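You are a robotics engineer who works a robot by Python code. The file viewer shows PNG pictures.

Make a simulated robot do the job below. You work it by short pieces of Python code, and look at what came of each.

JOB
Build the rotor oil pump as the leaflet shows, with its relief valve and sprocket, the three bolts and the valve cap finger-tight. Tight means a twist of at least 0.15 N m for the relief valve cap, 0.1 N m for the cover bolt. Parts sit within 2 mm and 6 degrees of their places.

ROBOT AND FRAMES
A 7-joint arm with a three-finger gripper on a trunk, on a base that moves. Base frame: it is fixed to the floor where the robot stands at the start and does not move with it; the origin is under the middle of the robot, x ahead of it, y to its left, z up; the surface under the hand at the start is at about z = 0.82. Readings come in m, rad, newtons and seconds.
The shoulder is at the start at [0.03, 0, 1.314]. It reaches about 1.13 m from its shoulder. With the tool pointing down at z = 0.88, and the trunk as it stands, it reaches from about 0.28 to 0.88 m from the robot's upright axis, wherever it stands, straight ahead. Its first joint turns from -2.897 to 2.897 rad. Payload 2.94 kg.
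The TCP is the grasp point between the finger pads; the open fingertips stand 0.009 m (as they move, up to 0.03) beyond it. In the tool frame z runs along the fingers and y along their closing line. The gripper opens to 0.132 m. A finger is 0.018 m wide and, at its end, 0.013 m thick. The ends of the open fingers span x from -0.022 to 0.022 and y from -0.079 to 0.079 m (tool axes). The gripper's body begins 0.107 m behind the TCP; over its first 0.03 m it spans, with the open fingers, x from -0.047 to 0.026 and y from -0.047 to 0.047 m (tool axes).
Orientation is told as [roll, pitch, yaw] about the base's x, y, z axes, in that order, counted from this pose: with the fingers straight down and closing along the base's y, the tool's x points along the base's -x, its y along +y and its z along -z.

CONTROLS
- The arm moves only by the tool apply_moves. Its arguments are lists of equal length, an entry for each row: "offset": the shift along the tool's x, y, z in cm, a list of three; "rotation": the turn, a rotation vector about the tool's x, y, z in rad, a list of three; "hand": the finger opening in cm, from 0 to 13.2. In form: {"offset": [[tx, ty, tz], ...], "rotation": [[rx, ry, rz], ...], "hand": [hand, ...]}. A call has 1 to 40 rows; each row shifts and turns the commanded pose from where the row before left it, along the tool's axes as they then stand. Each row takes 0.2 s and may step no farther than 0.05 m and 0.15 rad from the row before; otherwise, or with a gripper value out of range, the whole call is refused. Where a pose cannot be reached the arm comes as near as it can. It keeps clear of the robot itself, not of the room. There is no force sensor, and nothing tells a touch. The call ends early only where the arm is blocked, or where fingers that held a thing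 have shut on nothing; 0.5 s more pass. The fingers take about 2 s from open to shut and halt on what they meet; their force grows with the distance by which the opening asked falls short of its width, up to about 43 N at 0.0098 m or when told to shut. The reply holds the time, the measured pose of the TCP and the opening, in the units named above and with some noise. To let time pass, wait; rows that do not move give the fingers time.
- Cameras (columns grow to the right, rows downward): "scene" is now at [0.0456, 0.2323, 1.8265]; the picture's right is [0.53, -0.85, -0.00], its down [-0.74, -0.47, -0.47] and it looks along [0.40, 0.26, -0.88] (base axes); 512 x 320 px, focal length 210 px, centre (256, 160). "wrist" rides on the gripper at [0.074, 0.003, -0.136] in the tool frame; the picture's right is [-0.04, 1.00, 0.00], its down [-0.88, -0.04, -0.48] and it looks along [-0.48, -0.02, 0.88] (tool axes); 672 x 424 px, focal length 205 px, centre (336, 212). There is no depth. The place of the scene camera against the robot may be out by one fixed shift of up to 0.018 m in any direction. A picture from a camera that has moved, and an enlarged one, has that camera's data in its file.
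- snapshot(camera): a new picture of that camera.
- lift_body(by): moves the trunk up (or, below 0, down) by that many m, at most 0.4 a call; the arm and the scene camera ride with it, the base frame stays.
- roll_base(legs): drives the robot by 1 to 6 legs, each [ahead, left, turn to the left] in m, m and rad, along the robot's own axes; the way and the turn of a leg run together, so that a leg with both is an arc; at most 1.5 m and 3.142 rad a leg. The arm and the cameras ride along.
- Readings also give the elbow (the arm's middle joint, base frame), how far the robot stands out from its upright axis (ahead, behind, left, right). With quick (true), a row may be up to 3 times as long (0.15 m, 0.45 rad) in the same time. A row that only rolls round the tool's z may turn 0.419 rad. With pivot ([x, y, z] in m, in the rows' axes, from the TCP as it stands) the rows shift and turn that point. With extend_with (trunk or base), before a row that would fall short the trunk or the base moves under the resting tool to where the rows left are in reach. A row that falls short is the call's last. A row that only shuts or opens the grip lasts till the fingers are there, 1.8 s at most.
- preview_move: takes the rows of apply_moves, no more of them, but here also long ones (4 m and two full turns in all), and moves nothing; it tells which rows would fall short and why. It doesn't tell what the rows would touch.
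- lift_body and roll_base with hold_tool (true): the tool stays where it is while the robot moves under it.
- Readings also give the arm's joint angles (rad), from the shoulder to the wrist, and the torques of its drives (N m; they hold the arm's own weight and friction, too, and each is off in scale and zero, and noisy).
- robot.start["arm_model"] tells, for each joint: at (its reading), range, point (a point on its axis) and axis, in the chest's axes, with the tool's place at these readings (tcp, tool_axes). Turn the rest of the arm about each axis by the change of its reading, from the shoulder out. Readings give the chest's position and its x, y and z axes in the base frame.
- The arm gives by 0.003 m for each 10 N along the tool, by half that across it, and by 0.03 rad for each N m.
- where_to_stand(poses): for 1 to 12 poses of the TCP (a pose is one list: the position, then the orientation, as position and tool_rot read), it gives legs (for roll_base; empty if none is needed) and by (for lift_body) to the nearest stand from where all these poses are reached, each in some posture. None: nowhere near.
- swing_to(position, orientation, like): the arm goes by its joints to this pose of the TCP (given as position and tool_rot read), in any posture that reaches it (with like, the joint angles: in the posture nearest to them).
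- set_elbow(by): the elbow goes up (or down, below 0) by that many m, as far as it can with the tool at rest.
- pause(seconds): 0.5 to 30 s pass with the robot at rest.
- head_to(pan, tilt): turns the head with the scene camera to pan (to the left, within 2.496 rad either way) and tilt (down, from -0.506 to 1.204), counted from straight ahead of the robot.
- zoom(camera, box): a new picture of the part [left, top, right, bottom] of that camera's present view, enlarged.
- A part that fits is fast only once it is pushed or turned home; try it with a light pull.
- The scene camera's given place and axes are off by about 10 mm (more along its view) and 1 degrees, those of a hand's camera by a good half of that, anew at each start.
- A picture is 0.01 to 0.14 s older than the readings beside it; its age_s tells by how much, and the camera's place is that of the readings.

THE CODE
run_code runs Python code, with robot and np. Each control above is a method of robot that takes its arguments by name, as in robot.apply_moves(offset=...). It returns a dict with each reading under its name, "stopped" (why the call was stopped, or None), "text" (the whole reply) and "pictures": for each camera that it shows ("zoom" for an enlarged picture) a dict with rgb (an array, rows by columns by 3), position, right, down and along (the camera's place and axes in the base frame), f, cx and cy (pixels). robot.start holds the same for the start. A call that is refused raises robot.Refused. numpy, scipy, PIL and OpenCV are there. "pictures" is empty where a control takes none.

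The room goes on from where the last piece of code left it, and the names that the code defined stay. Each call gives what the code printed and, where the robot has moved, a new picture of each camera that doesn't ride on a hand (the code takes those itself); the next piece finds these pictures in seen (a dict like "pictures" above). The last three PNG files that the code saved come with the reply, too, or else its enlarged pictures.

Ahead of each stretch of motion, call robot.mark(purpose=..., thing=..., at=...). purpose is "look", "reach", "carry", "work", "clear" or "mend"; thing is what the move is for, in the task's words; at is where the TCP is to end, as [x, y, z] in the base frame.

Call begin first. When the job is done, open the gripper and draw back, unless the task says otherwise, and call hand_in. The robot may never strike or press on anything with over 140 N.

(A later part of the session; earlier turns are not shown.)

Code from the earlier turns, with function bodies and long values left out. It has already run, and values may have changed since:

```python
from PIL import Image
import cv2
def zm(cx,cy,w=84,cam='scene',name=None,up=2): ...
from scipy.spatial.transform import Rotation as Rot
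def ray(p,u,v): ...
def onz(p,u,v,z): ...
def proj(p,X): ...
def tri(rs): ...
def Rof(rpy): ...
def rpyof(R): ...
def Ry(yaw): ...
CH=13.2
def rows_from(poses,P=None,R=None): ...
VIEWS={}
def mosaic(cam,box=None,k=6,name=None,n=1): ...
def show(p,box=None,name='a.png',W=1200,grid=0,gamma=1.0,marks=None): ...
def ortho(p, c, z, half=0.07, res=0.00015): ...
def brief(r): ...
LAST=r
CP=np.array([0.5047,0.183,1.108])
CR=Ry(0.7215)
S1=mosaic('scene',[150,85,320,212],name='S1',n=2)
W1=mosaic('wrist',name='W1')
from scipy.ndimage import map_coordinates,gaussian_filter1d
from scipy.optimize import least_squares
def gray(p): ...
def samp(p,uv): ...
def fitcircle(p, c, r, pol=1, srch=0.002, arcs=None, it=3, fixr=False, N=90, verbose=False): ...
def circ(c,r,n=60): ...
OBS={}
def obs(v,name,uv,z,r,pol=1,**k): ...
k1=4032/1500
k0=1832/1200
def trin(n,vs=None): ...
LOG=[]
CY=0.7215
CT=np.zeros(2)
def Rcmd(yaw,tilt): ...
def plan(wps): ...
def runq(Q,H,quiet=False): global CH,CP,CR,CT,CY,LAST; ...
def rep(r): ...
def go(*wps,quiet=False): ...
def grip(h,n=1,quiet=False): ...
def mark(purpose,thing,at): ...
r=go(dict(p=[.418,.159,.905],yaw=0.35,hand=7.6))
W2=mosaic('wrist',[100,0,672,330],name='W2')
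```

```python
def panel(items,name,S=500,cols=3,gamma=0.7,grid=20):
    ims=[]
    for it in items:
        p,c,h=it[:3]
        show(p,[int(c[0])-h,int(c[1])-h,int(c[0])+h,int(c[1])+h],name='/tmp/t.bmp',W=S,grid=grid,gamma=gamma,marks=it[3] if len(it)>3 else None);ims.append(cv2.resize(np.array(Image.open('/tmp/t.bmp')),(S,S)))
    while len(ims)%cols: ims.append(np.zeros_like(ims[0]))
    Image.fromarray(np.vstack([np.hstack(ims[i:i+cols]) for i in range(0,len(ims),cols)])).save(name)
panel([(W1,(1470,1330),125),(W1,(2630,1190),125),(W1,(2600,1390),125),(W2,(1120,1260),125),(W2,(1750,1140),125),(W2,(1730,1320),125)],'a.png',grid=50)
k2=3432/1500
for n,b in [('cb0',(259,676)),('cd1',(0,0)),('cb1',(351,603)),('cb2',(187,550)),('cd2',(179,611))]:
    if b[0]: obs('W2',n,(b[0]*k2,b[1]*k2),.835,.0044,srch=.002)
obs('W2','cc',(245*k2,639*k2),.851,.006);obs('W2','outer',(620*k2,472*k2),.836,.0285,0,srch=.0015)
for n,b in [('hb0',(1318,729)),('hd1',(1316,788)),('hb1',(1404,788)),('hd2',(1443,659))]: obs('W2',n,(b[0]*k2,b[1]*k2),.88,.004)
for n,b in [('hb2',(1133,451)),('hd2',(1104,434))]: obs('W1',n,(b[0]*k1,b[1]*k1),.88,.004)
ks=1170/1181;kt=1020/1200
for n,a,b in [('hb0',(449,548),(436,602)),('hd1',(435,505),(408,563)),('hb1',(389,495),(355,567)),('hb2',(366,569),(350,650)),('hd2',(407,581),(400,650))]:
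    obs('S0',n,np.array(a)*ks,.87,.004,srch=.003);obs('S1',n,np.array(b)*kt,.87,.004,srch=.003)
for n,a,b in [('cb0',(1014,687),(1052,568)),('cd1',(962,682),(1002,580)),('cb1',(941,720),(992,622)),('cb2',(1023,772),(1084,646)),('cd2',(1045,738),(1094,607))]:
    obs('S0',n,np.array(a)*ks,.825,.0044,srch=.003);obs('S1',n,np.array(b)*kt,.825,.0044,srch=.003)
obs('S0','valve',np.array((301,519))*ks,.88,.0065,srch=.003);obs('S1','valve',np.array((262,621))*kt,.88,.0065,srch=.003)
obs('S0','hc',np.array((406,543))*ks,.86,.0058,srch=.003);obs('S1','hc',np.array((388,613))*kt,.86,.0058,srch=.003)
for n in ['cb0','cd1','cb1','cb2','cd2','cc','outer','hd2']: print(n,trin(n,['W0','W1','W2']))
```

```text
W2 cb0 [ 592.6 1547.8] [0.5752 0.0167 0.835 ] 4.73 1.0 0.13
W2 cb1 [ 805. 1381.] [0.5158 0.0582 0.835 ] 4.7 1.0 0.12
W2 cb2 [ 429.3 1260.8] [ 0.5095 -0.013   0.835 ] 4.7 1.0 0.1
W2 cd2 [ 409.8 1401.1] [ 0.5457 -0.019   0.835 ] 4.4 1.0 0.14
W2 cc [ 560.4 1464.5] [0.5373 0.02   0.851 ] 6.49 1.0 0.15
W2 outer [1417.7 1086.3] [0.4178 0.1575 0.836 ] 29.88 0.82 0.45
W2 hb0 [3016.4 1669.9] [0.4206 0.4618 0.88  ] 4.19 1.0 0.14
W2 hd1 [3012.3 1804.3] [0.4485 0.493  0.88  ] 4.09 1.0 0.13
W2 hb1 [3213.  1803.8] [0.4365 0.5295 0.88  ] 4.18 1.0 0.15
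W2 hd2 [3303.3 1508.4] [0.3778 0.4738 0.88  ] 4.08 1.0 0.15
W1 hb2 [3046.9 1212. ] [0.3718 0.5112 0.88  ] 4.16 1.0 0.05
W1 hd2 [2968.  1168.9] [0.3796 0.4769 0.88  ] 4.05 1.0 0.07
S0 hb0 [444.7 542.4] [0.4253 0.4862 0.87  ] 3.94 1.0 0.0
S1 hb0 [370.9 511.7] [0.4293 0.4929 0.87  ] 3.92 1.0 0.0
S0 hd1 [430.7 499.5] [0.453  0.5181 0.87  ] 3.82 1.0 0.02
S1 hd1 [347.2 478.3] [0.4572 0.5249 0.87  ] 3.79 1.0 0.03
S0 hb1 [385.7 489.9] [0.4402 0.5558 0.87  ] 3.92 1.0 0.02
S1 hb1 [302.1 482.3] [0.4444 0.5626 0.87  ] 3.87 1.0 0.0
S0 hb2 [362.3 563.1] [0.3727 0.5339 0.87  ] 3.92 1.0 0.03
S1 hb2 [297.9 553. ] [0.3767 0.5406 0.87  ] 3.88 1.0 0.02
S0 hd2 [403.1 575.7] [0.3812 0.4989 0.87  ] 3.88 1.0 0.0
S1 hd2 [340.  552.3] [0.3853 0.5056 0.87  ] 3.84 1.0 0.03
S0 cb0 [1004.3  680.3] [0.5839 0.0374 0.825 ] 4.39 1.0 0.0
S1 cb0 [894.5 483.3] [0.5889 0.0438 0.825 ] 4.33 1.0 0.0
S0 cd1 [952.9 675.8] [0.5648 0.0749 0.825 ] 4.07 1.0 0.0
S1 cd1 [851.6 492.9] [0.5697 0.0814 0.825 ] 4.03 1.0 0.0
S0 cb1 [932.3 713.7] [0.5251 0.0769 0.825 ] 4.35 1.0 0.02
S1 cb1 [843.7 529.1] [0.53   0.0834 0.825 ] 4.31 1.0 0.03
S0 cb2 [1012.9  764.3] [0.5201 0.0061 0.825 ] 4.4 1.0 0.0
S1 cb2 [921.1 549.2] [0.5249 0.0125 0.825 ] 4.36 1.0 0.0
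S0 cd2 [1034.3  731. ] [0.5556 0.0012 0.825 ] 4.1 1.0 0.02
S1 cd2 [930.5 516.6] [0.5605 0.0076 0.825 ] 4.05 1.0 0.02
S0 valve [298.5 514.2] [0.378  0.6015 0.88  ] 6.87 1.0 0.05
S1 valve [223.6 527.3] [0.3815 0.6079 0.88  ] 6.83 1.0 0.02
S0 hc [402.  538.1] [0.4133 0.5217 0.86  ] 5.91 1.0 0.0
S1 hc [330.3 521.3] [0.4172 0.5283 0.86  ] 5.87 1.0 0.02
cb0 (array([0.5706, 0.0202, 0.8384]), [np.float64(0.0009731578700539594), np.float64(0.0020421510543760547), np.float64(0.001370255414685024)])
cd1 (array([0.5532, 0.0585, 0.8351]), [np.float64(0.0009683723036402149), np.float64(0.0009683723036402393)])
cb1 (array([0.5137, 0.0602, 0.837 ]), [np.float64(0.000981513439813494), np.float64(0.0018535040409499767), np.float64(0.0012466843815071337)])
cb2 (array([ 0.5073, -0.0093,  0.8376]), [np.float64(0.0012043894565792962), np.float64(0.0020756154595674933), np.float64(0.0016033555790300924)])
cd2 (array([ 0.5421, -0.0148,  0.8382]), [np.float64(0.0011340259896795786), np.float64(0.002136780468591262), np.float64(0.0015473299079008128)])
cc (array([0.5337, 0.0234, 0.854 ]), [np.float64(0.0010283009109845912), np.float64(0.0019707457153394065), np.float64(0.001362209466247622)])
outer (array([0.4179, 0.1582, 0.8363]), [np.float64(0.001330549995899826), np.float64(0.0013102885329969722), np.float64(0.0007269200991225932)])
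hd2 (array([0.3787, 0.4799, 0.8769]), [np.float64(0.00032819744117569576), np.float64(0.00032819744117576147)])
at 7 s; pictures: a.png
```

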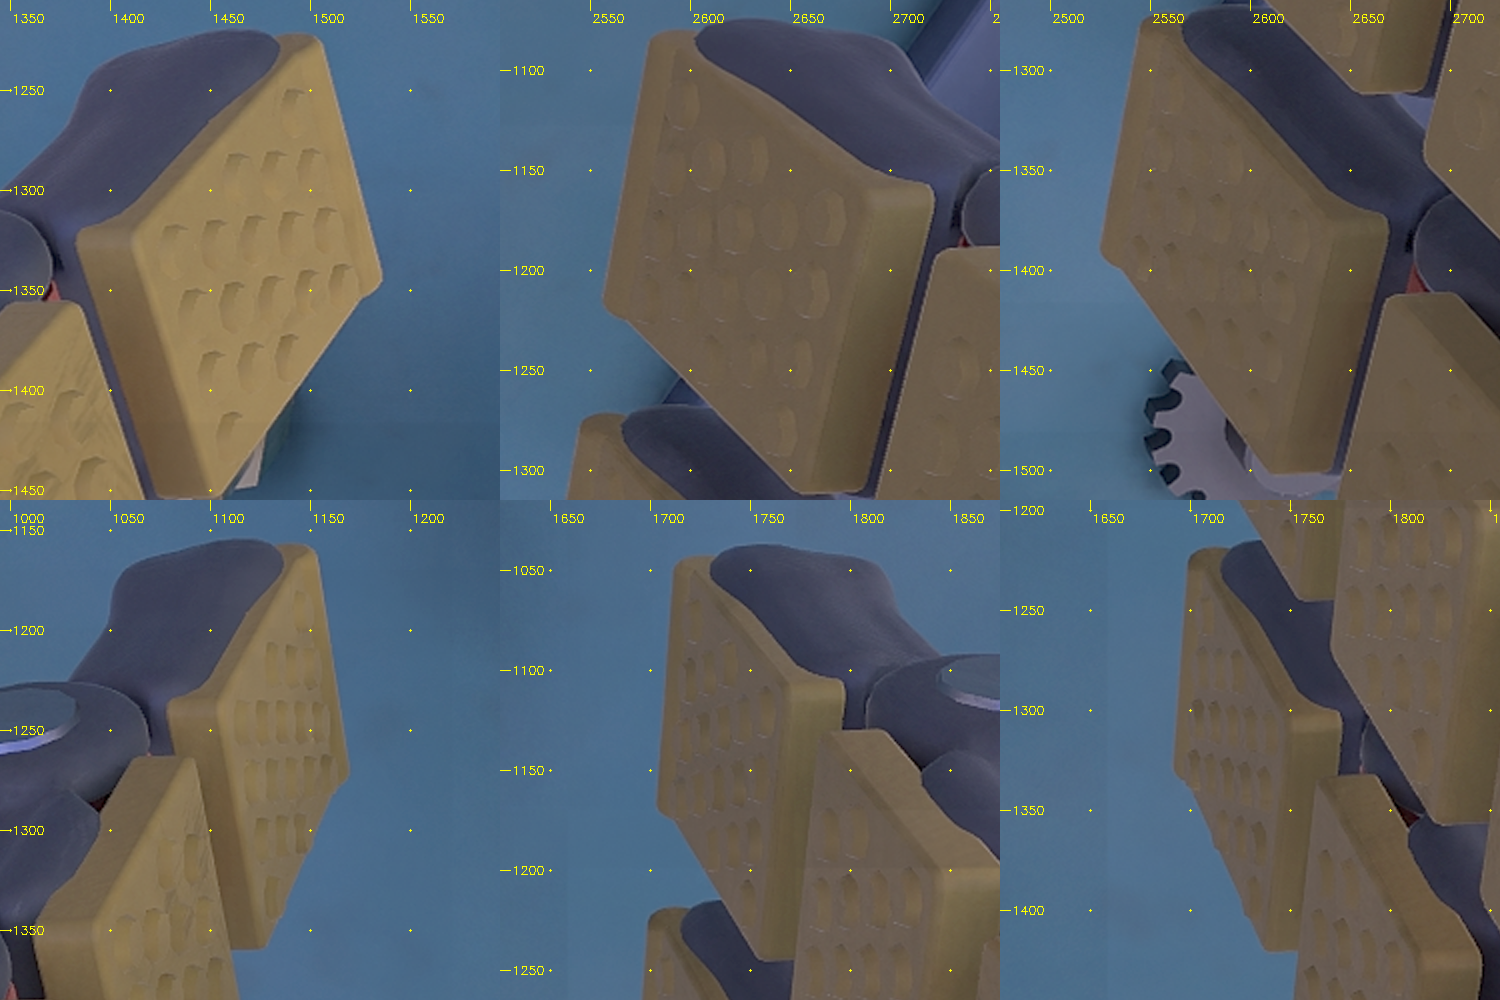

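```python
ph=np.arccos(0.8792);ro=0.0436
Rz=lambda a:Rot.from_rotvec([0,0,a]).as_matrix()
RM0=Rz(ro)@np.array([[0,1,0],[-np.cos(ph),0,-np.sin(ph)],[-np.sin(ph),0,np.cos(ph)]]).T;TM0=np.array([0.0739,0.0032,-0.1362]);print(RM0.T)
def given(p):
    if 'given' not in p:
        R=np.array([p['right'],p['down'],p['along']]).T;U,_,Vt=np.linalg.svd(R);p['given']=(p['position'].copy(),U@Vt)
    return p['given']
def setpose(p,t,R): given(p);p['position']=t;p['right'],p['down'],p['along']=R.T
def tool_given(p):
    t,R=given(p);Rt=R@RM0.T;return t-Rt@TM0,Rt
rv=lambda v:Rot.from_rotvec(v).as_matrix()
lg=lambda R:Rot.from_matrix(R).as_rotvec()
def pj(p,t,R,X):
    d=(np.asarray(X)-t)@R;return np.stack([p['cx']+p['f']*d[...,0]/d[...,2],p['cy']+p['f']*d[...,1]/d[...,2]],-1)
FING={'W1':(.1319,[(1503,1222),(1537,1347),(2580,1081),(2555,1220),(2545,1273),(2524,1395)],[(1410,1320),(1450,1454),(2688,1162),(2652,1311),(2642,1374),(2613,1502)]),
      'W2':(.0764,[(1153,1157),(1170,1274),(1712,1043),(1703,1172),(1699,1219),(1691,1333)],[(1103,1237),(1126,1360),(1768,1108),(1755,1245),(1750,1302),(1738,1420)])}
def padpts(w,z,a=.009,x0=.013):
    return np.array([[a,-w/2,z],[-a,-w/2,z],[x0+a,w/2,z],[x0-a,w/2,z],[-x0+a,w/2,z],[-x0-a,w/2,z]])
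PLANES=[['cb0','cd1','cb1','cb2','cd2'],['hb0','hd1','hb1','hb2','hd2']]
L={}
def BA(usefing=True,verbose=True):
    global RM,TM,SC,FP
    vs=sorted({v for v,n in OBS});ns=sorted({n for v,n in OBS if sum(m==n for _,m in OBS)>1})
    X0=np.array([L[n] if n in L else trin(n)[0] for n in ns]);fv=list(FING)
    nv=len(vs);o1=15;o2=o1+6*nv;o3=o2+3*len(ns)
    def poses(x):
        Rm=rv(x[3:6])@RM0;tm=TM0+x[:3];P={};T={}
        for i,v in enumerate(vs):
            p=VIEWS[v];e=x[o1+6*i:o1+6*i+6]
            if p['cam']=='wrist':
                t,R=tool_given(p);t=t+e[:3];R=rv(e[3:])@R;T[v]=(t,R);P[v]=(t+R@tm,R@Rm)
            else:
                t,R=given(p);hd=p['read']['robot x, y, heading'][2];P[v]=(t+R@x[6:9]+Rz(hd)@x[12:15]+e[:3],rv(e[3:])@R@rv(x[9:12]))
        return Rm,tm,P,T
    byv={v:([ns.index(n) for vv,n in OBS if vv==v and n in ns],np.array([OBS[(vv,n)] for vv,n in OBS if vv==v and n in ns])) for v in vs}
    def res(x,det=False):
        Rm,tm,P,T=poses(x);X=X0+x[o2:o3].reshape(-1,3);out=[x[:3]/.004,x[3:6]/.008,x[6:9]/.01,x[9:12]/.015,x[12:15]/.01];D={}
        for i,v in enumerate(vs):
            p=VIEWS[v];e=x[o1+6*i:o1+6*i+6];out+=[e[:3]/.0006,e[3:]/.0012]
            if v in T: out+=[(T[v][0]-p['read']['position'])/.001,lg(T[v][1]@Rof(p['read']['tool_rot']).T)/.002]
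            if len(byv[v][0]):
                d=pj(p,*P[v],X[byv[v][0]])-byv[v][1];D[v]=d;d=d.ravel()/.4;out.append(d/(1+(d/3)**2)**.25)
        for pl in PLANES:
            z=X[[ns.index(n) for n in pl if n in ns],2];out.append((z-z.mean())/.00003)
        f=x[o3:];out.append(f[:5]/np.array([.0005,.0003,.0005,.001,.01]));out.append(f[5:]/.03)
        if usefing:
            out.append([f[5]/.0006])
            for i,v in enumerate(fv):
                w_,A,B=FING[v];z=.009+f[5+i]
                d=np.r_[pj(VIEWS[v],tm,Rm,padpts(w_+f[2],z,.009+f[0],.013+f[1]))-A,pj(VIEWS[v],tm,Rm,padpts(w_+f[3],z-.025-f[4],.009+f[0],.013+f[1]))-B];d=np.nan_to_num(d);D['f'+v]=d;out.append(d.ravel()/2)
        return D if det else np.concatenate(out)
    sol=least_squares(res,np.zeros(o3+5+len(fv)),x_scale=1e-3,method='lm');x=sol.x
    RM,TM,P,T=poses(x);SC=x[6:15];FP=x[o3:];sd=np.sqrt(np.diag(np.linalg.pinv(sol.jac.T@sol.jac)))
    for v in vs:
        setpose(VIEWS[v],*P[v])
        if v in T: VIEWS[v]['tool']=T[v]
    for n,X in zip(ns,X0+x[o2:o3].reshape(-1,3)): L[n]=X
    print('cost',sol.cost,'mount',(x[:6]*1e3).round(2),'+-',(sd[:6]*1e3).round(2));print('scene',(SC*1e3).round(1),'fing',(FP*1e3).round(2))
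    if verbose:
        D=res(x,True)
        for i,v in enumerate(vs): print(v,(x[o1+6*i:o1+6*i+6]*1e3).round(2),np.abs(D[v]).max().round(2) if v in D else '')
        for v in D:
            if v[0]=='f': print(v,D[v].round(1).tolist())
BA(False);BA(True)
for n in L: print(n,L[n])
```

```text
[[-0.0436  0.999   0.    ]
 [-0.8784 -0.0383 -0.4765]
 [-0.476  -0.0208  0.8792]]
cost 7.883178325135825 mount [ 0.22 -1.75 -0.87 -4.42 11.26 -1.69] +- [1.5  1.63 3.85 1.25 1.61 3.09]
scene [ 7.7  4.5  3.3 -2.1 13.  12.6 -4.9 -0.3 -5.6] fing [0. 0. 0. 0. 0. 0. 0.]
S0 [ 0.02  0.   -0.09  0.08  0.1  -0.1 ] 0.06
S1 [-0.03 -0.03  0.07 -0.14 -0.07 -0.02] 0.05
W0 [ 0.07  0.08  0.33 -0.15  0.55  0.46] 0.17
W1 [ 0.19 -0.21 -0.07 -0.16  0.2  -0.52] 0.15
W2 [ 0.25 -0.1  -0.13  0.77  0.53 -0.22] 0.15
cost 25.977426949856863 mount [-1.26 -2.63  5.88 -4.01 11.64 -1.73] +- [0.29 0.24 0.73 1.19 1.43 1.08]
scene [ 7.9  5.3  6.4 -2.3 13.6 12.4 -4.5  0.  -8.7] fing [-0.   -0.13 -0.29  2.55 -1.22 -0.17 18.27]
S0 [ 0.02  0.   -0.13  0.07  0.16 -0.1 ] 0.07
S1 [-0.03 -0.03  0.1  -0.16 -0.12 -0.02] 0.07
W0 [0.27 0.23 0.49 0.18 0.31 0.38] 0.16
W1 [ 0.16 -0.52 -0.01 -0.36  0.27 -0.55] 0.12
W2 [ 0.09  0.06 -0.35  0.9   0.54 -0.33] 0.15
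fW1 [[0.5, 1.9], [-1.4, -0.1], [-0.2, 1.2], [0.1, -0.6], [0.3, 1.0], [0.2, -3.3], [0.0, -0.7], [2.5, 1.0], [1.9, -3.1], [2.4, 2.0], [-1.5, -0.4], [-2.2, 0.6]]
fW2 [[-1.3, 1.3], [-0.6, -0.5], [-0.7, 1.9], [-0.8, -1.5], [-0.4, 1.8], [-0.3, -2.9], [0.4, -2.6], [-0.1, 0.8], [0.4, -1.1], [-0.2, 1.7], [-0.6, 0.2], [-0.1, 1.5]]
cb0 [0.5675 0.0189 0.8327]
cb1 [0.5106 0.0586 0.8327]
cb2 [ 0.5046 -0.0105  0.8327]
cc [0.5309 0.0221 0.8487]
cd1 [0.5493 0.056  0.8327]
cd2 [ 0.5393 -0.0159  0.8327]
hb0 [0.4205 0.4607 0.8727]
hb1 [0.4363 0.5283 0.8727]
hb2 [0.3698 0.5081 0.8727]
hc [0.4099 0.4959 0.8615]
hd1 [0.4482 0.4913 0.8727]
hd2 [0.3777 0.4739 0.8727]
outer [0.4152 0.155  0.8353]
valve [0.3774 0.5755 0.8786]
at 7 s; pictures: none, as the robot has not moved
```

```python
def tipz(w): return 0.030-0.06+np.sqrt(0.06**2-(w/2-0.0204)**2)
def outer_model(c,ang,h=.02,R=.029):
    c=np.array(c);m=[circ(c,R-.001,90),circ(c-[0,0,h-.001],R,90)]
    lob=[]
    for k in range(5):
        a=ang+np.radians(36+72*k);q=circ(c+.026*np.array([np.cos(a),np.sin(a),0]),.010,60);lob.append(q[np.linalg.norm(q-c,axis=1)<.0227])
    return m+[np.vstack(lob)]
m=outer_model(L['outer'],np.radians(37-90))
panel([(VIEWS[v],proj(VIEWS[v],L['outer']-[0,0,.008]),h,[proj(VIEWS[v],q) for q in m]) for v,h in [('W0',160),('W1',130),('W2',190)]],'a.png',S=600,grid=50,gamma=.55)
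def sideview(p,c,z0,z1,half=.02,res=.0001):
    # picture on the upright plane through c that faces the camera
    d=np.array(c[:2])-p['position'][:2];d/=np.linalg.norm(d);e=np.array([d[1],-d[0]])
    u=np.arange(-half,half,res)+res/2;z=z1-np.arange(0,z1-z0,res)-res/2;U,Z=np.meshgrid(u,z)
    uv=proj(p,np.stack([c[0]+U*e[0],c[1]+U*e[1],Z],-1)).astype(np.float32)-.5
    return cv2.remap(p['rgb'],uv[...,0],uv[...,1],cv2.INTER_CUBIC)
HC=(L['hb0']+L['hb1']+L['hb2'])/3
for v in ['S0','S1','W2']:
    f=fitcircle(VIEWS[v],HC,.0297,1,.0015,arcs=None if v!='W2' else [(-150,30)]);print(v,f['c'],f['r'],f['inl'])
    f=fitcircle(VIEWS[v],HC,.0515,-1,.0015,arcs=None if v!='W2' else [(-150,30)]);print(v,f['c'],f['r'],f['inl'])
for n in ['hb0','hd1','hb1','hb2','hd2','hc','valve']: d=L[n]-HC;print(n,np.linalg.norm(d[:2]),np.degrees(np.arctan2(d[1],d[0])),d[2])
CC=(L['cb0']+L['cb1']+L['cb2'])/3
for n in ['cb0','cd1','cb1','cb2','cd2','cc']: d=L[n]-CC;print(n,np.linalg.norm(d[:2]),np.degrees(np.arctan2(d[1],d[0])),d[2])
```

```text
S0 [0.4088 0.499  0.8727] 0.029193272441536692 1.0
S0 [0.4088 0.499  0.8727] 0.05028332944303594 1.0
S1 [0.4089 0.499  0.8727] 0.0291336180629429 0.8777777777777778
S1 [0.4088 0.499  0.8727] 0.05030448928557247 1.0
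W2 [0.4089 0.499  0.8727] 0.02921850799516709 0.9555555555555556
W2 [0.4088 0.499  0.8727] 0.050125286640408884 1.0
hb0 0.04008496650630112 -73.08596177451682 8.02749474781983e-07
hd1 0.040104019745651136 -11.107995111758614 -1.352125470477361e-07
hb1 0.04008197886959599 46.868655071015105 -1.3718149153296721e-06
hb2 0.040110965532109015 166.88765161300327 5.690654407697338e-07
hd2 0.040082889059955426 -141.09279002446252 1.290013557864178e-06
hc 0.0033447666164236594 -71.7389703630085 -0.011172581716712982
valve 0.08269335713750851 112.37240066466829 0.005885285978669774
cb0 0.04005747385375841 -4.921365045935677 1.3593074685847029e-06
cd1 0.04006134597033977 57.08272532027587 3.984162550985104e-07
cb1 0.040070511359087624 115.07754791741478 -1.6788469647810444e-07
cb2 0.04006465246912348 -124.90576185556078 -1.1914227722176207e-06
cd2 0.04006007279663678 -72.91268322190899 -3.8244646793916814e-07
cc 0.0034075308581440118 -4.931352152763063 0.01603256538390585
at 7 s; pictures: a.png
```

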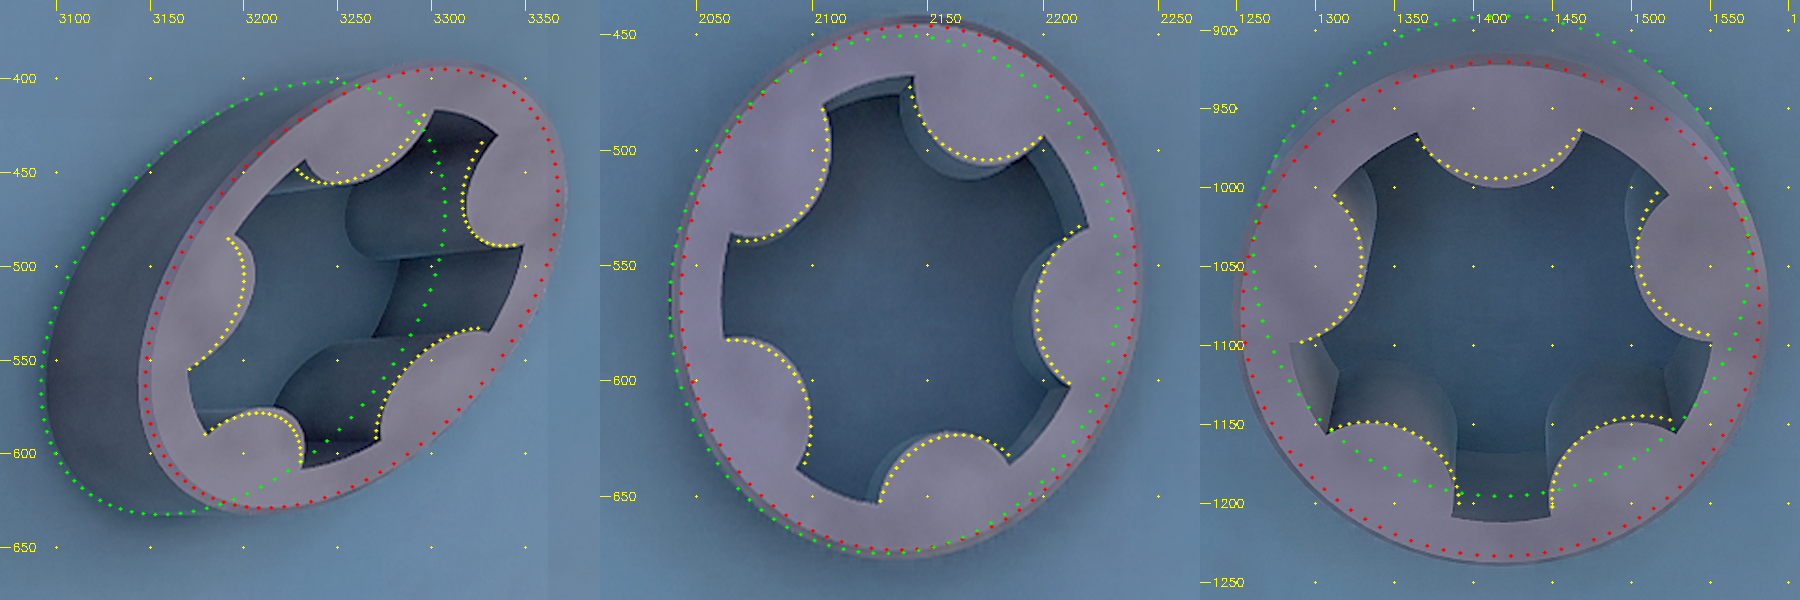

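```python
def edgefit(model,x0,views,srch=(6,4,2.5,2),pol=0,prior=None,xs=None,verbose=True,near=True):
    # model(x,p) -> list of polylines (n,3) seen in view p (or (polyline,polarity))
    x=np.array(x0,float);xs=np.full(len(x),1e-3) if xs is None else np.array(xs)
    def pts(x,p): return [(m if isinstance(m,tuple) else (m,pol)) for m in model(x,p)]
    for sr in srch:
        data=[]
        for p in views:
            U=[];Nn=[];PO=[]
            for m,po in pts(x,p):
                uv=proj(p,m);T=np.gradient(uv,axis=0);T/=np.linalg.norm(T,axis=1,keepdims=True)+1e-12;U.append(uv);Nn.append(np.c_[-T[:,1],T[:,0]]);PO+=[po]*len(uv)
            U=np.vstack(U);Nn=np.vstack(Nn);PO=np.array(PO);t=np.arange(-sr-2,sr+2.01,.2)
            I=samp(p,U[:,None]+Nn[:,None]*t[None,:,None]);G=gaussian_filter1d(I,3,axis=1,order=1,mode='nearest')
            G=np.where(PO[:,None]==0,np.linalg.norm(G,axis=-1)/1.73,G.mean(-1)*PO[:,None])
            pk=np.zeros_like(G,bool);pk[:,10:-10]=(G[:,10:-10]>=G[:,9:-11])&(G[:,10:-10]>G[:,11:-9])
            Sx=np.where(pk,G*(np.exp(-.5*(t/sr)**2) if near else 1),0);j=Sx.argmax(1);st=Sx.max(1);wt=np.clip(st/.6,0,1)*(st>.15)
            data.append((p,U+Nn*t[j][:,None],Nn,wt))
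        def res(y):
            o=[((np.vstack([proj(p,m) for m,_ in pts(x+y*xs,p)])-E)*Nn).sum(1)*wt for p,E,Nn,wt in data]
            o=np.concatenate(o);o=o/(1+(o/.7)**2)**.4
            return np.r_[o,(x+y*xs-x0)/np.array(prior)*1.0] if prior is not None else o
        sol=least_squares(res,np.zeros(len(x)),method='lm');x=x+sol.x*xs
    wt=np.concatenate([d[3] for d in data]);rr=sol.fun[:len(wt)]
    if verbose: print('fit',np.round(x,5).tolist(),'inl',round(np.mean((np.abs(rr)<.7)&(wt>0)),2),'med',round(np.median(np.abs(rr[wt>0])),2))
    return x
def arc(c,r,a0,a1,n=12):
    a=np.linspace(a0,a1,n);return np.array(c)+r*np.stack([np.cos(a),np.sin(a),0*a],-1)
def outer_prof(c,ang,Rg=.0227,Rl=.0252,rl=.0098):
    out=[]
    for k in range(5):
        a=ang+np.radians(72*k);out.append(arc(c,Rg,a-.17,a+.17,6));a+=np.radians(36)
        out.append(arc(np.array(c)+Rl*np.array([np.cos(a),np.sin(a),0]),rl,a+np.pi+.95,a+np.pi-.95,14))
    return out
def mk(model,x,p): return np.vstack([proj(p,m[0] if isinstance(m,tuple) else m) for m in model(x,p)])
mo=lambda x,p:outer_prof(x[:3],x[3],*x[4:])
vs=[VIEWS[v] for v in('W0','W1','W2')]
xo=edgefit(mo,[.4160,.1553,.8345,np.radians(-53),.0227,.0252,.0098],vs,pol=1);print(np.degrees(xo[3]))
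c=xo[:3]
f=fitcircle(W1,c-[0,0,.001],.0287,0,.0006);print(f['c'],f['r'],f['inl'])
x=edgefit(lambda x,p:[arc([c[0],c[1],x[0]],f['r'],-2.6,-.6,30)],[.816],[VIEWS['W0']],pol=1)
panel([(p,proj(p,c-[0,0,.008]),h,[mk(mo,xo,p),proj(p,circ([c[0],c[1],x[0]],f['r']))]) for p,h in zip(vs,(160,130,190))],'a.png',S=600,grid=50,gamma=.55)
print(W2['tool'][0]-CP,lg(W2['tool'][1]@CR.T))
```

```text
fit [0.41532, 0.15491, 0.83659, -0.94549, 0.02297, 0.02455, 0.00907] inl 1.0 med 0.2
-54.17255259473162
[0.4152 0.1549 0.8356] 0.028120728078757738 0.9777777777777777
fit [0.81599] inl 0.87 med 0.35
[-0.001  -0.0015  0.0013] [-0.0048 -0.0023 -0.0009]
at 7 s; pictures: a.png
```

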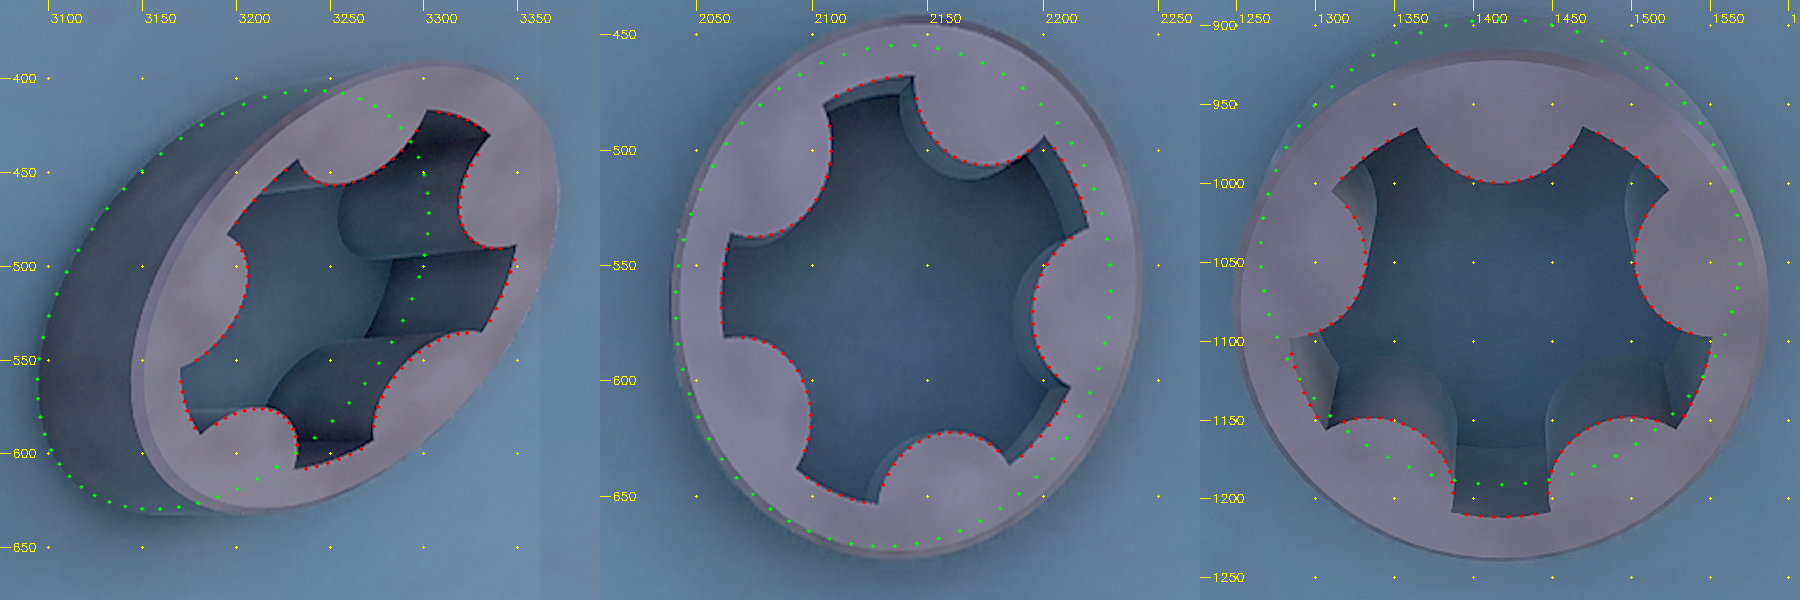

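```python
for v in('W0','W1','W2'): OBS.pop((v,'outer'))
L.pop('outer')
def wv(name=None,box=[224,140,448,282],n=1):
    p=mosaic('wrist',box,name=name,n=n);t,R=tool_given(p);setpose(p,t+R@TM,R@RM);p['tool']=(t,R)
    print('pic tool',t,'-cmd',((t-CP)*1e3).round(2),(lg(R@CR.T)*1e3).round(1),'tilt',(lg(R@Ry(CY).T)*1e3).round(1));return p
def sv(X,name=None,half=(42,26),n=2):
    b=robot.snapshot(camera='scene')['pictures']['scene'];hd=LAST['robot x, y, heading'][2]
    def cor(p): t,R=given(p);setpose(p,t+R@SC[:3]+Rz(hd)@SC[6:9],R@rv(SC[3:6]))
    b=dict(b);cor(b);u,v=proj(b,X)
    p=mosaic('scene',[u-half[0],v-half[1],u+half[0],v+half[1]],name=name,n=n);cor(p);return p
go(dict(p=[.4163,.1564,.8577],tilt=[.003,.0015],v=.06))
W3=wv('W3')
mo2=lambda x,p:outer_prof(x[:3],x[3],*xo[4:])
x=edgefit(mo2,xo[:4],[W3],pol=1);t,R=W3['tool'];print('in tool',R.T@(x[:3]-t)*1e3)
show(W3,name='a.png',gamma=.7,marks=[mk(mo2,x,W3),proj(W3,t+padpts(.0764,tipz(.0764))@R.T)])
p=sv(CP);show(p,name='b.png',gamma=.7)
```

```text
t 7.8 cmd [0.4163 0.1564 0.8577] 0.35 dpos mm [-0.4  0.1  0.8] drot mrad [-0.  3. -0.] w 0.0764 tq [-0.5, -22.46, -17.96, -4.0, 0.13, -0.45, -0.09] j7 -0.061
pic tool [0.4161 0.1566 0.8582] -cmd [-0.2   0.19  0.49] [-2.3  6.1 -0.5] tilt [ 0.7  7.6 -0.5]
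numpy/_core/fromnumeric.py:3860: RuntimeWarning: Mean of empty slice.
  return _methods._mean(a, axis=axis, dtype=dtype,
numpy/_core/_methods.py:144: RuntimeWarning: invalid value encountered in scalar divide
  ret = ret.dtype.type(ret / rcount)
fit [0.41532, 0.15491, 0.83659, -0.94549] inl 0.0 med nan
in tool [ 1.1513 -1.3782 21.5955]
at 8 s; pictures: scene, a.png, b.png
```

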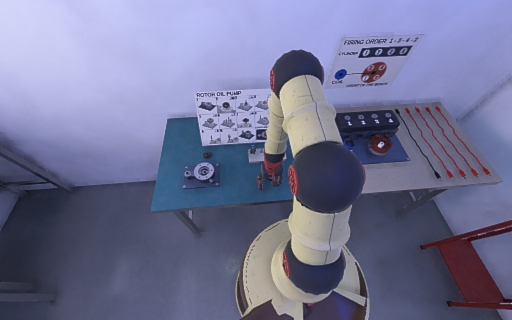

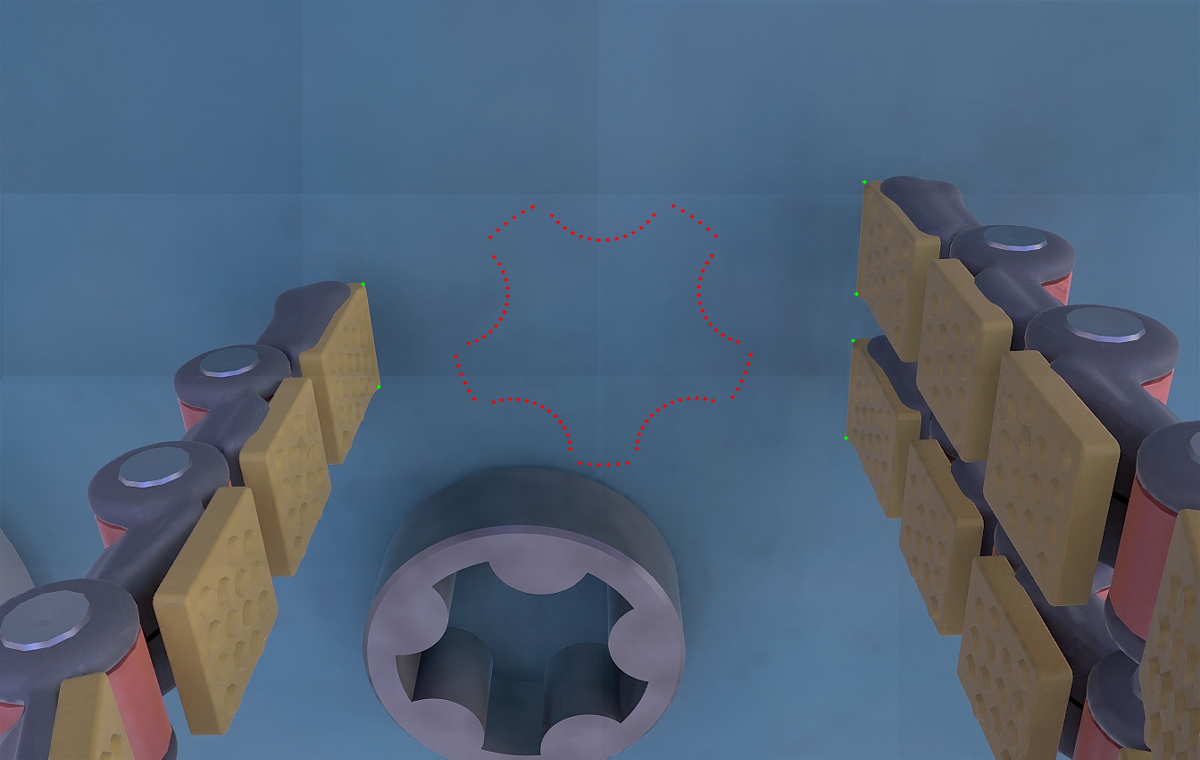

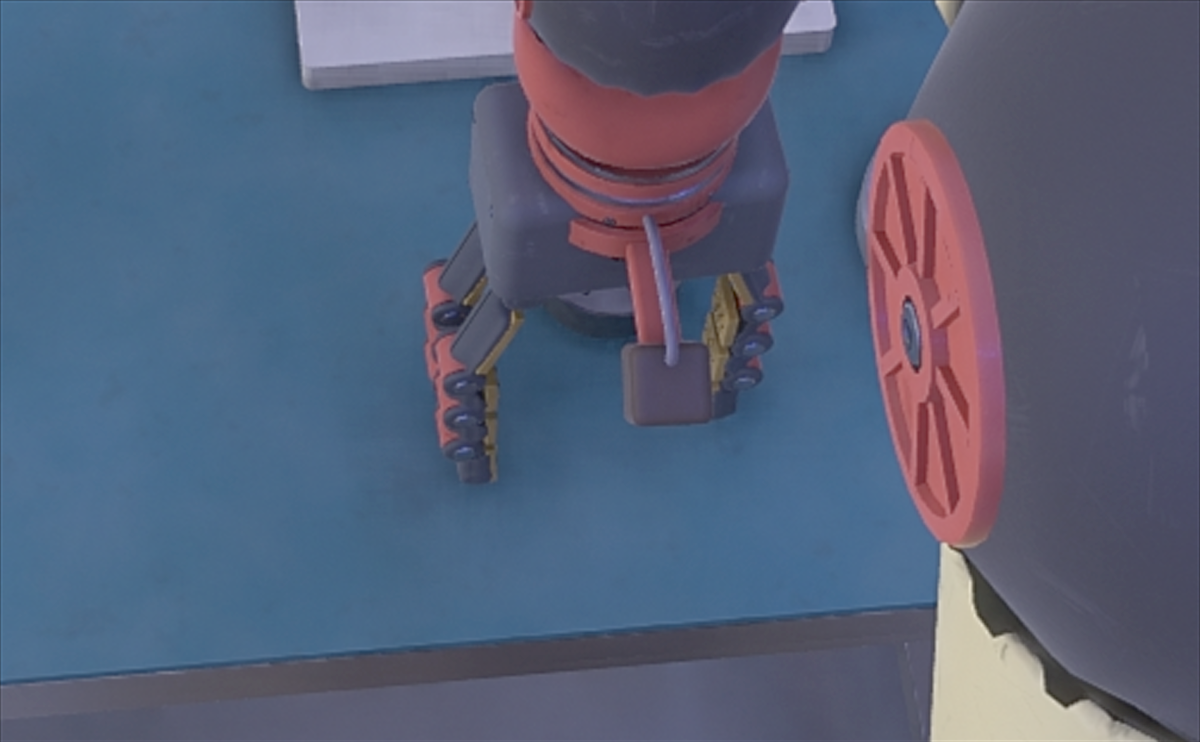

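```python
W3=wv('W3',[60,100,672,400])
show(W3,name='a.png',gamma=.7,W=1500,grid=200,marks=[proj(W3,np.array(list(L.values())))])
p=sv([.5,.3,.82],half=(85,55),n=1);show(p,name='b.png',marks=[proj(p,np.array(list(L.values())))])
```

```text
pic tool [0.4161 0.1566 0.8582] -cmd [-0.2   0.19  0.49] [-2.3  6.1 -0.5] tilt [ 0.7  7.6 -0.5]
at 8 s; pictures: a.png, b.png
```

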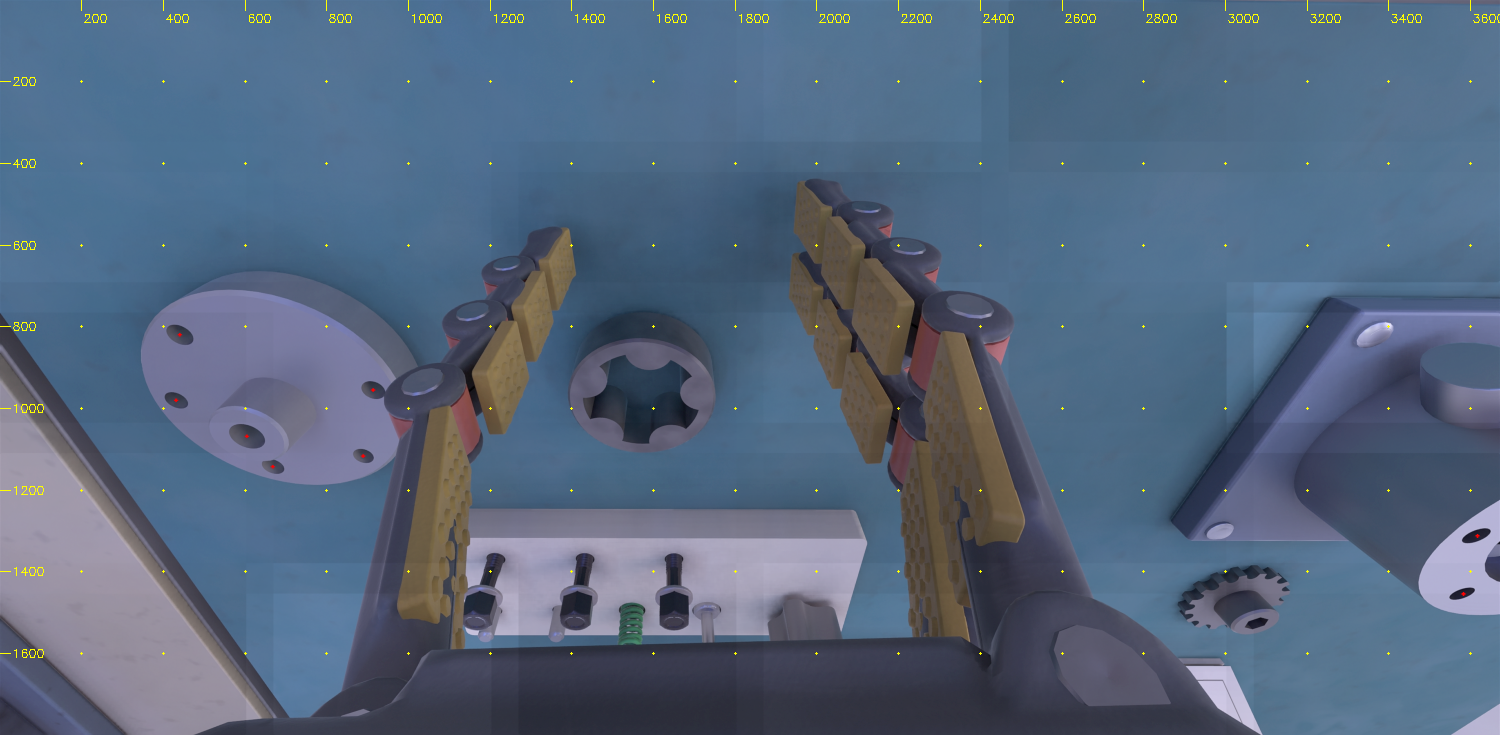

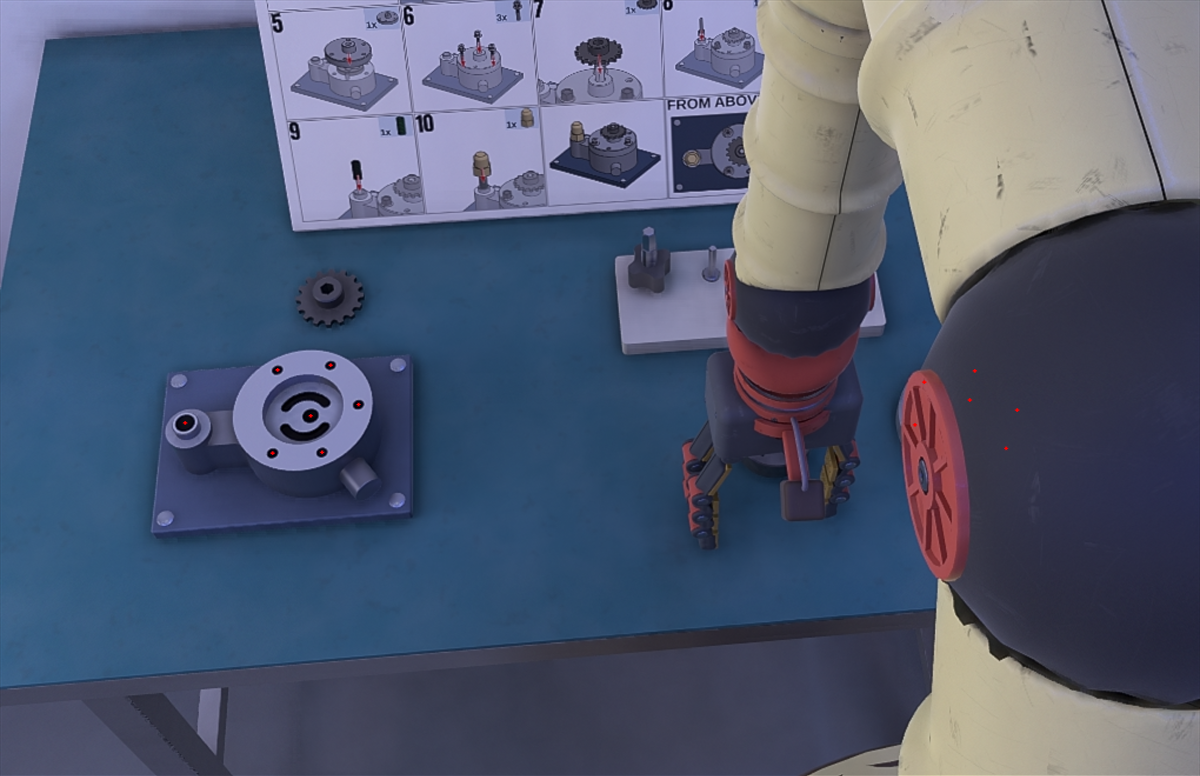

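```python
RAD=dict(cb0=.0045,cb1=.0045,cb2=.0045,cd1=.0042,cd2=.0042,cc=.0062,hb0=.0041,hb1=.0041,hb2=.0041,hd1=.004,hd2=.004,hc=.0061,valve=.0072)
def autoobs(v,names=None,srch=.0015):
    p=VIEWS[v];H_,W_=p['rgb'].shape[:2];got=[]
    for n in names or RAD:
        u=proj(p,circ(L[n],RAD[n]*1.3))
        if u.min()<0 or u[:,0].max()>W_ or u[:,1].max()>H_: continue
        try: f=fitcircle(p,L[n],RAD[n],1,srch)
        except Exception: continue
        if f['inl']>.93 and abs(f['r']-RAD[n])<.0003: OBS[(v,n)]=f['uv'];got.append((n,round(f['r']*1e3,2),((f['c']-L[n])[:2]*1e3).round(2).tolist()))
    print(v,[(a,float(b),c) for a,b,c in got])
autoobs('W3');BA()
k=W3['rgb'].shape[1]/1500
c0=onz(W3,642*k,397*k,.8366)
x=edgefit(mo2,np.r_[c0,xo[3]],[W3],srch=(12,8,5,3,2),pol=1);xo2=x;t,R=W3['tool'];print('in tool',R.T@(x[:3]-t)*1e3,np.degrees(x[3]))
panel([(W3,proj(W3,x[:3]),220,[mk(mo2,x,W3)])],'a.png',cols=1,S=700,grid=50)
print(t-CP,lg(R@Ry(CY).T))
```

```text
W3 [('cb2', 4.54, [0.11, 0.03]), ('cd1', 4.23, [-0.07, 0.09]), ('cd2', 4.23, [0.0, 0.1]), ('cc', 6.23, [0.03, 0.11]), ('hb0', 4.19, [0.16, -0.41]), ('hd1', 4.08, [0.05, -0.7])]
cost 27.124686844732317 mount [-1.21 -2.64  5.91 -4.03 11.26 -1.77] +- [0.27 0.22 0.72 1.04 1.22 1.04]
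scene [ 7.9  5.4  6.4 -2.2 13.6 12.3 -4.5 -0.  -8.8] fing [-0.   -0.13 -0.3   2.55 -1.23 -0.17 18.26]
S0 [ 0.02  0.   -0.13  0.06  0.16 -0.09] 0.07
S1 [-0.03 -0.02  0.1  -0.15 -0.12 -0.04] 0.06
W0 [ 0.27  0.24  0.48  0.42  0.54 -0.1 ] 0.07
W1 [ 0.18 -0.58  0.   -0.34  0.25 -0.34] 0.11
W2 [ 0.13  0.12 -0.3   0.76  0.57 -0.26] 0.07
W3 [-0.1  -0.03  0.04  0.53 -1.23  0.37] 0.08
fW1 [[0.4, 1.9], [-1.3, -0.1], [-0.2, 1.2], [0.2, -0.5], [0.3, 1.1], [0.2, -3.3], [0.0, -0.7], [2.6, 1.0], [1.9, -3.0], [2.4, 2.1], [-1.6, -0.4], [-2.3, 0.6]]
fW2 [[-1.3, 1.3], [-0.6, -0.5], [-0.7, 1.9], [-0.8, -1.5], [-0.4, 1.8], [-0.3, -2.9], [0.3, -2.6], [-0.1, 0.8], [0.4, -1.0], [-0.2, 1.7], [-0.5, 0.2], [-0.1, 1.5]]
fit [0.48097, 0.16095, 0.83667, -1.09155] inl 0.99 med 0.01
in tool [-62.6584 -18.2111  21.1523] -62.54100489729132
[-0.0003  0.0002  0.0005] [ 0.0012  0.0063 -0.0002]
at 8 s; pictures: a.png
```

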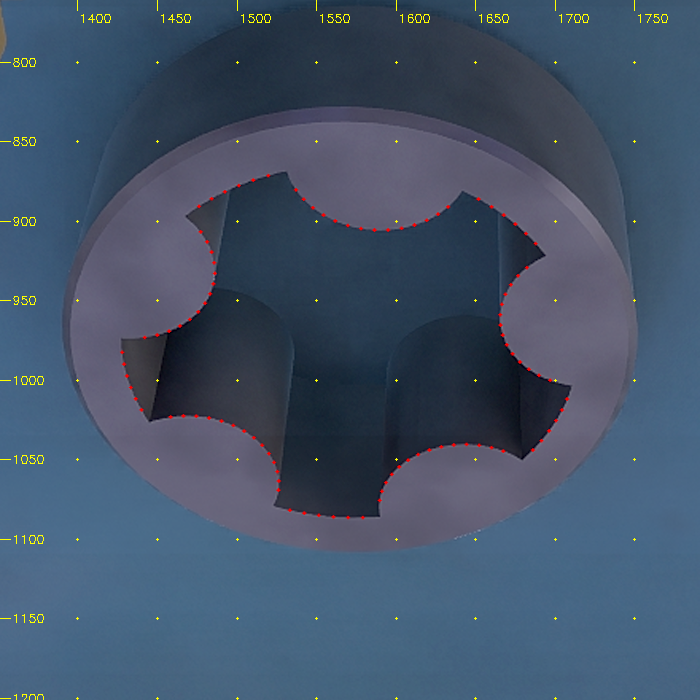

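```python
tgt=np.array([.4811,.1610,.8583]);mark('reach','outer rotor',tgt)
go(dict(p=CP+Ry(CY)@[-.02,-.017,0],tilt=[0,0],v=.05),dict(p=tgt,v=.06,ov=.25))
W4=wv('W4',[60,120,448,300])
x=edgefit(mo2,xo2,[W4],pol=1);t,R=W4['tool'];print('in tool',R.T@(x[:3]-t)*1e3)
show(W4,name='a.png',gamma=.7,marks=[mk(mo2,x,W4),proj(W4,t+padpts(.0764,tipz(.0764))@R.T)])
```

```text
t 9.4 cmd [0.4811 0.161  0.8583] 0.35 dpos mm [-0.3 -2.   3.5] drot mrad [-7.  5.  0.] w 0.0764 tq [-0.95, -25.37, -19.64, -5.73, -0.03, -0.46, -0.05] j7 -0.047
pic tool [0.4822 0.1587 0.8602] -cmd [ 1.06 -2.26  1.89] [-5.   5.8 -1.6] tilt [-5.   5.8 -1.6]
fit [0.48123, 0.16023, 0.83735, -1.09303] inl 1.0 med 0.01
in tool [ 0.2017  1.7792 22.8317]
at 9 s; pictures: scene, a.png
```

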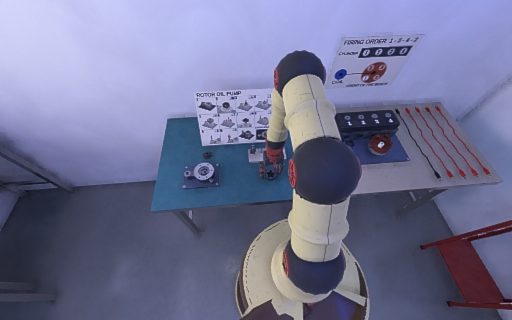

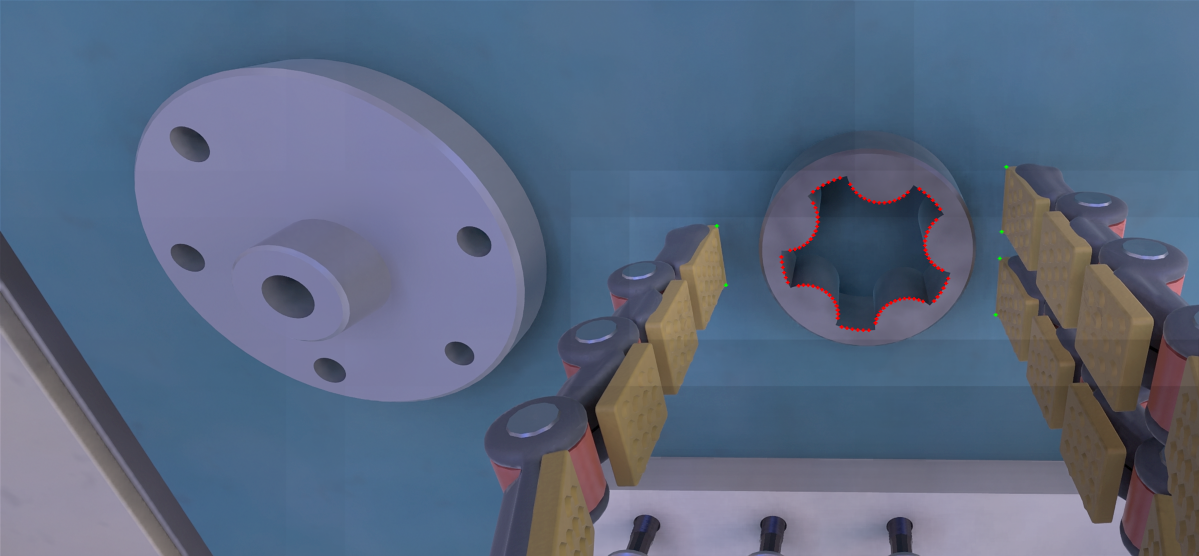

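```python
go(dict(p=CP+Ry(CY)@[0,.0017,.0008],hand=5.0,T=.4));grip(5.0,2)
W5=wv('W5',[280,150,392,250])
def intool(p,X): t,R=p['tool'];return (np.asarray(X)-t)@R
x=edgefit(mo2,xo2,[W5],pol=1,srch=(10,6,3,2));print('in tool',intool(W5,x[:3])*1e3,np.degrees(x[3]))
show(W5,name='a.png',gamma=.7,marks=[mk(mo2,x,W5)])
```

```text
t 10.8 cmd [0.4805 0.1626 0.8575] 0.35 dpos mm [ 0.2 -1.4  2.1] drot mrad [-5.  3. -2.] w 0.0574 tq [-1.66, -24.5, -19.72, -6.35, 0.01, -0.35, 0.03] j7 -0.042
t 11.3 cmd [0.4805 0.1626 0.8575] 0.35 dpos mm [1.6 0.1 1.6] drot mrad [-5.  2.  1.] w 0.0574 tq [-0.78, -24.75, -19.23, -5.99, 0.21, -0.46, -0.16] j7 -0.04
pic tool [0.4808 0.1618 0.8597] -cmd [ 0.28 -0.76  2.22] [-5.2  3.8  0.1] tilt [-5.2  3.8  0.1]
fit [0.48056, 0.16172, 0.8373, -1.08893] inl 0.99 med 0.0
in tool [ 0.1475  0.0533 22.4224] -62.39126087366059
at 11 s; pictures: scene, a.png
```

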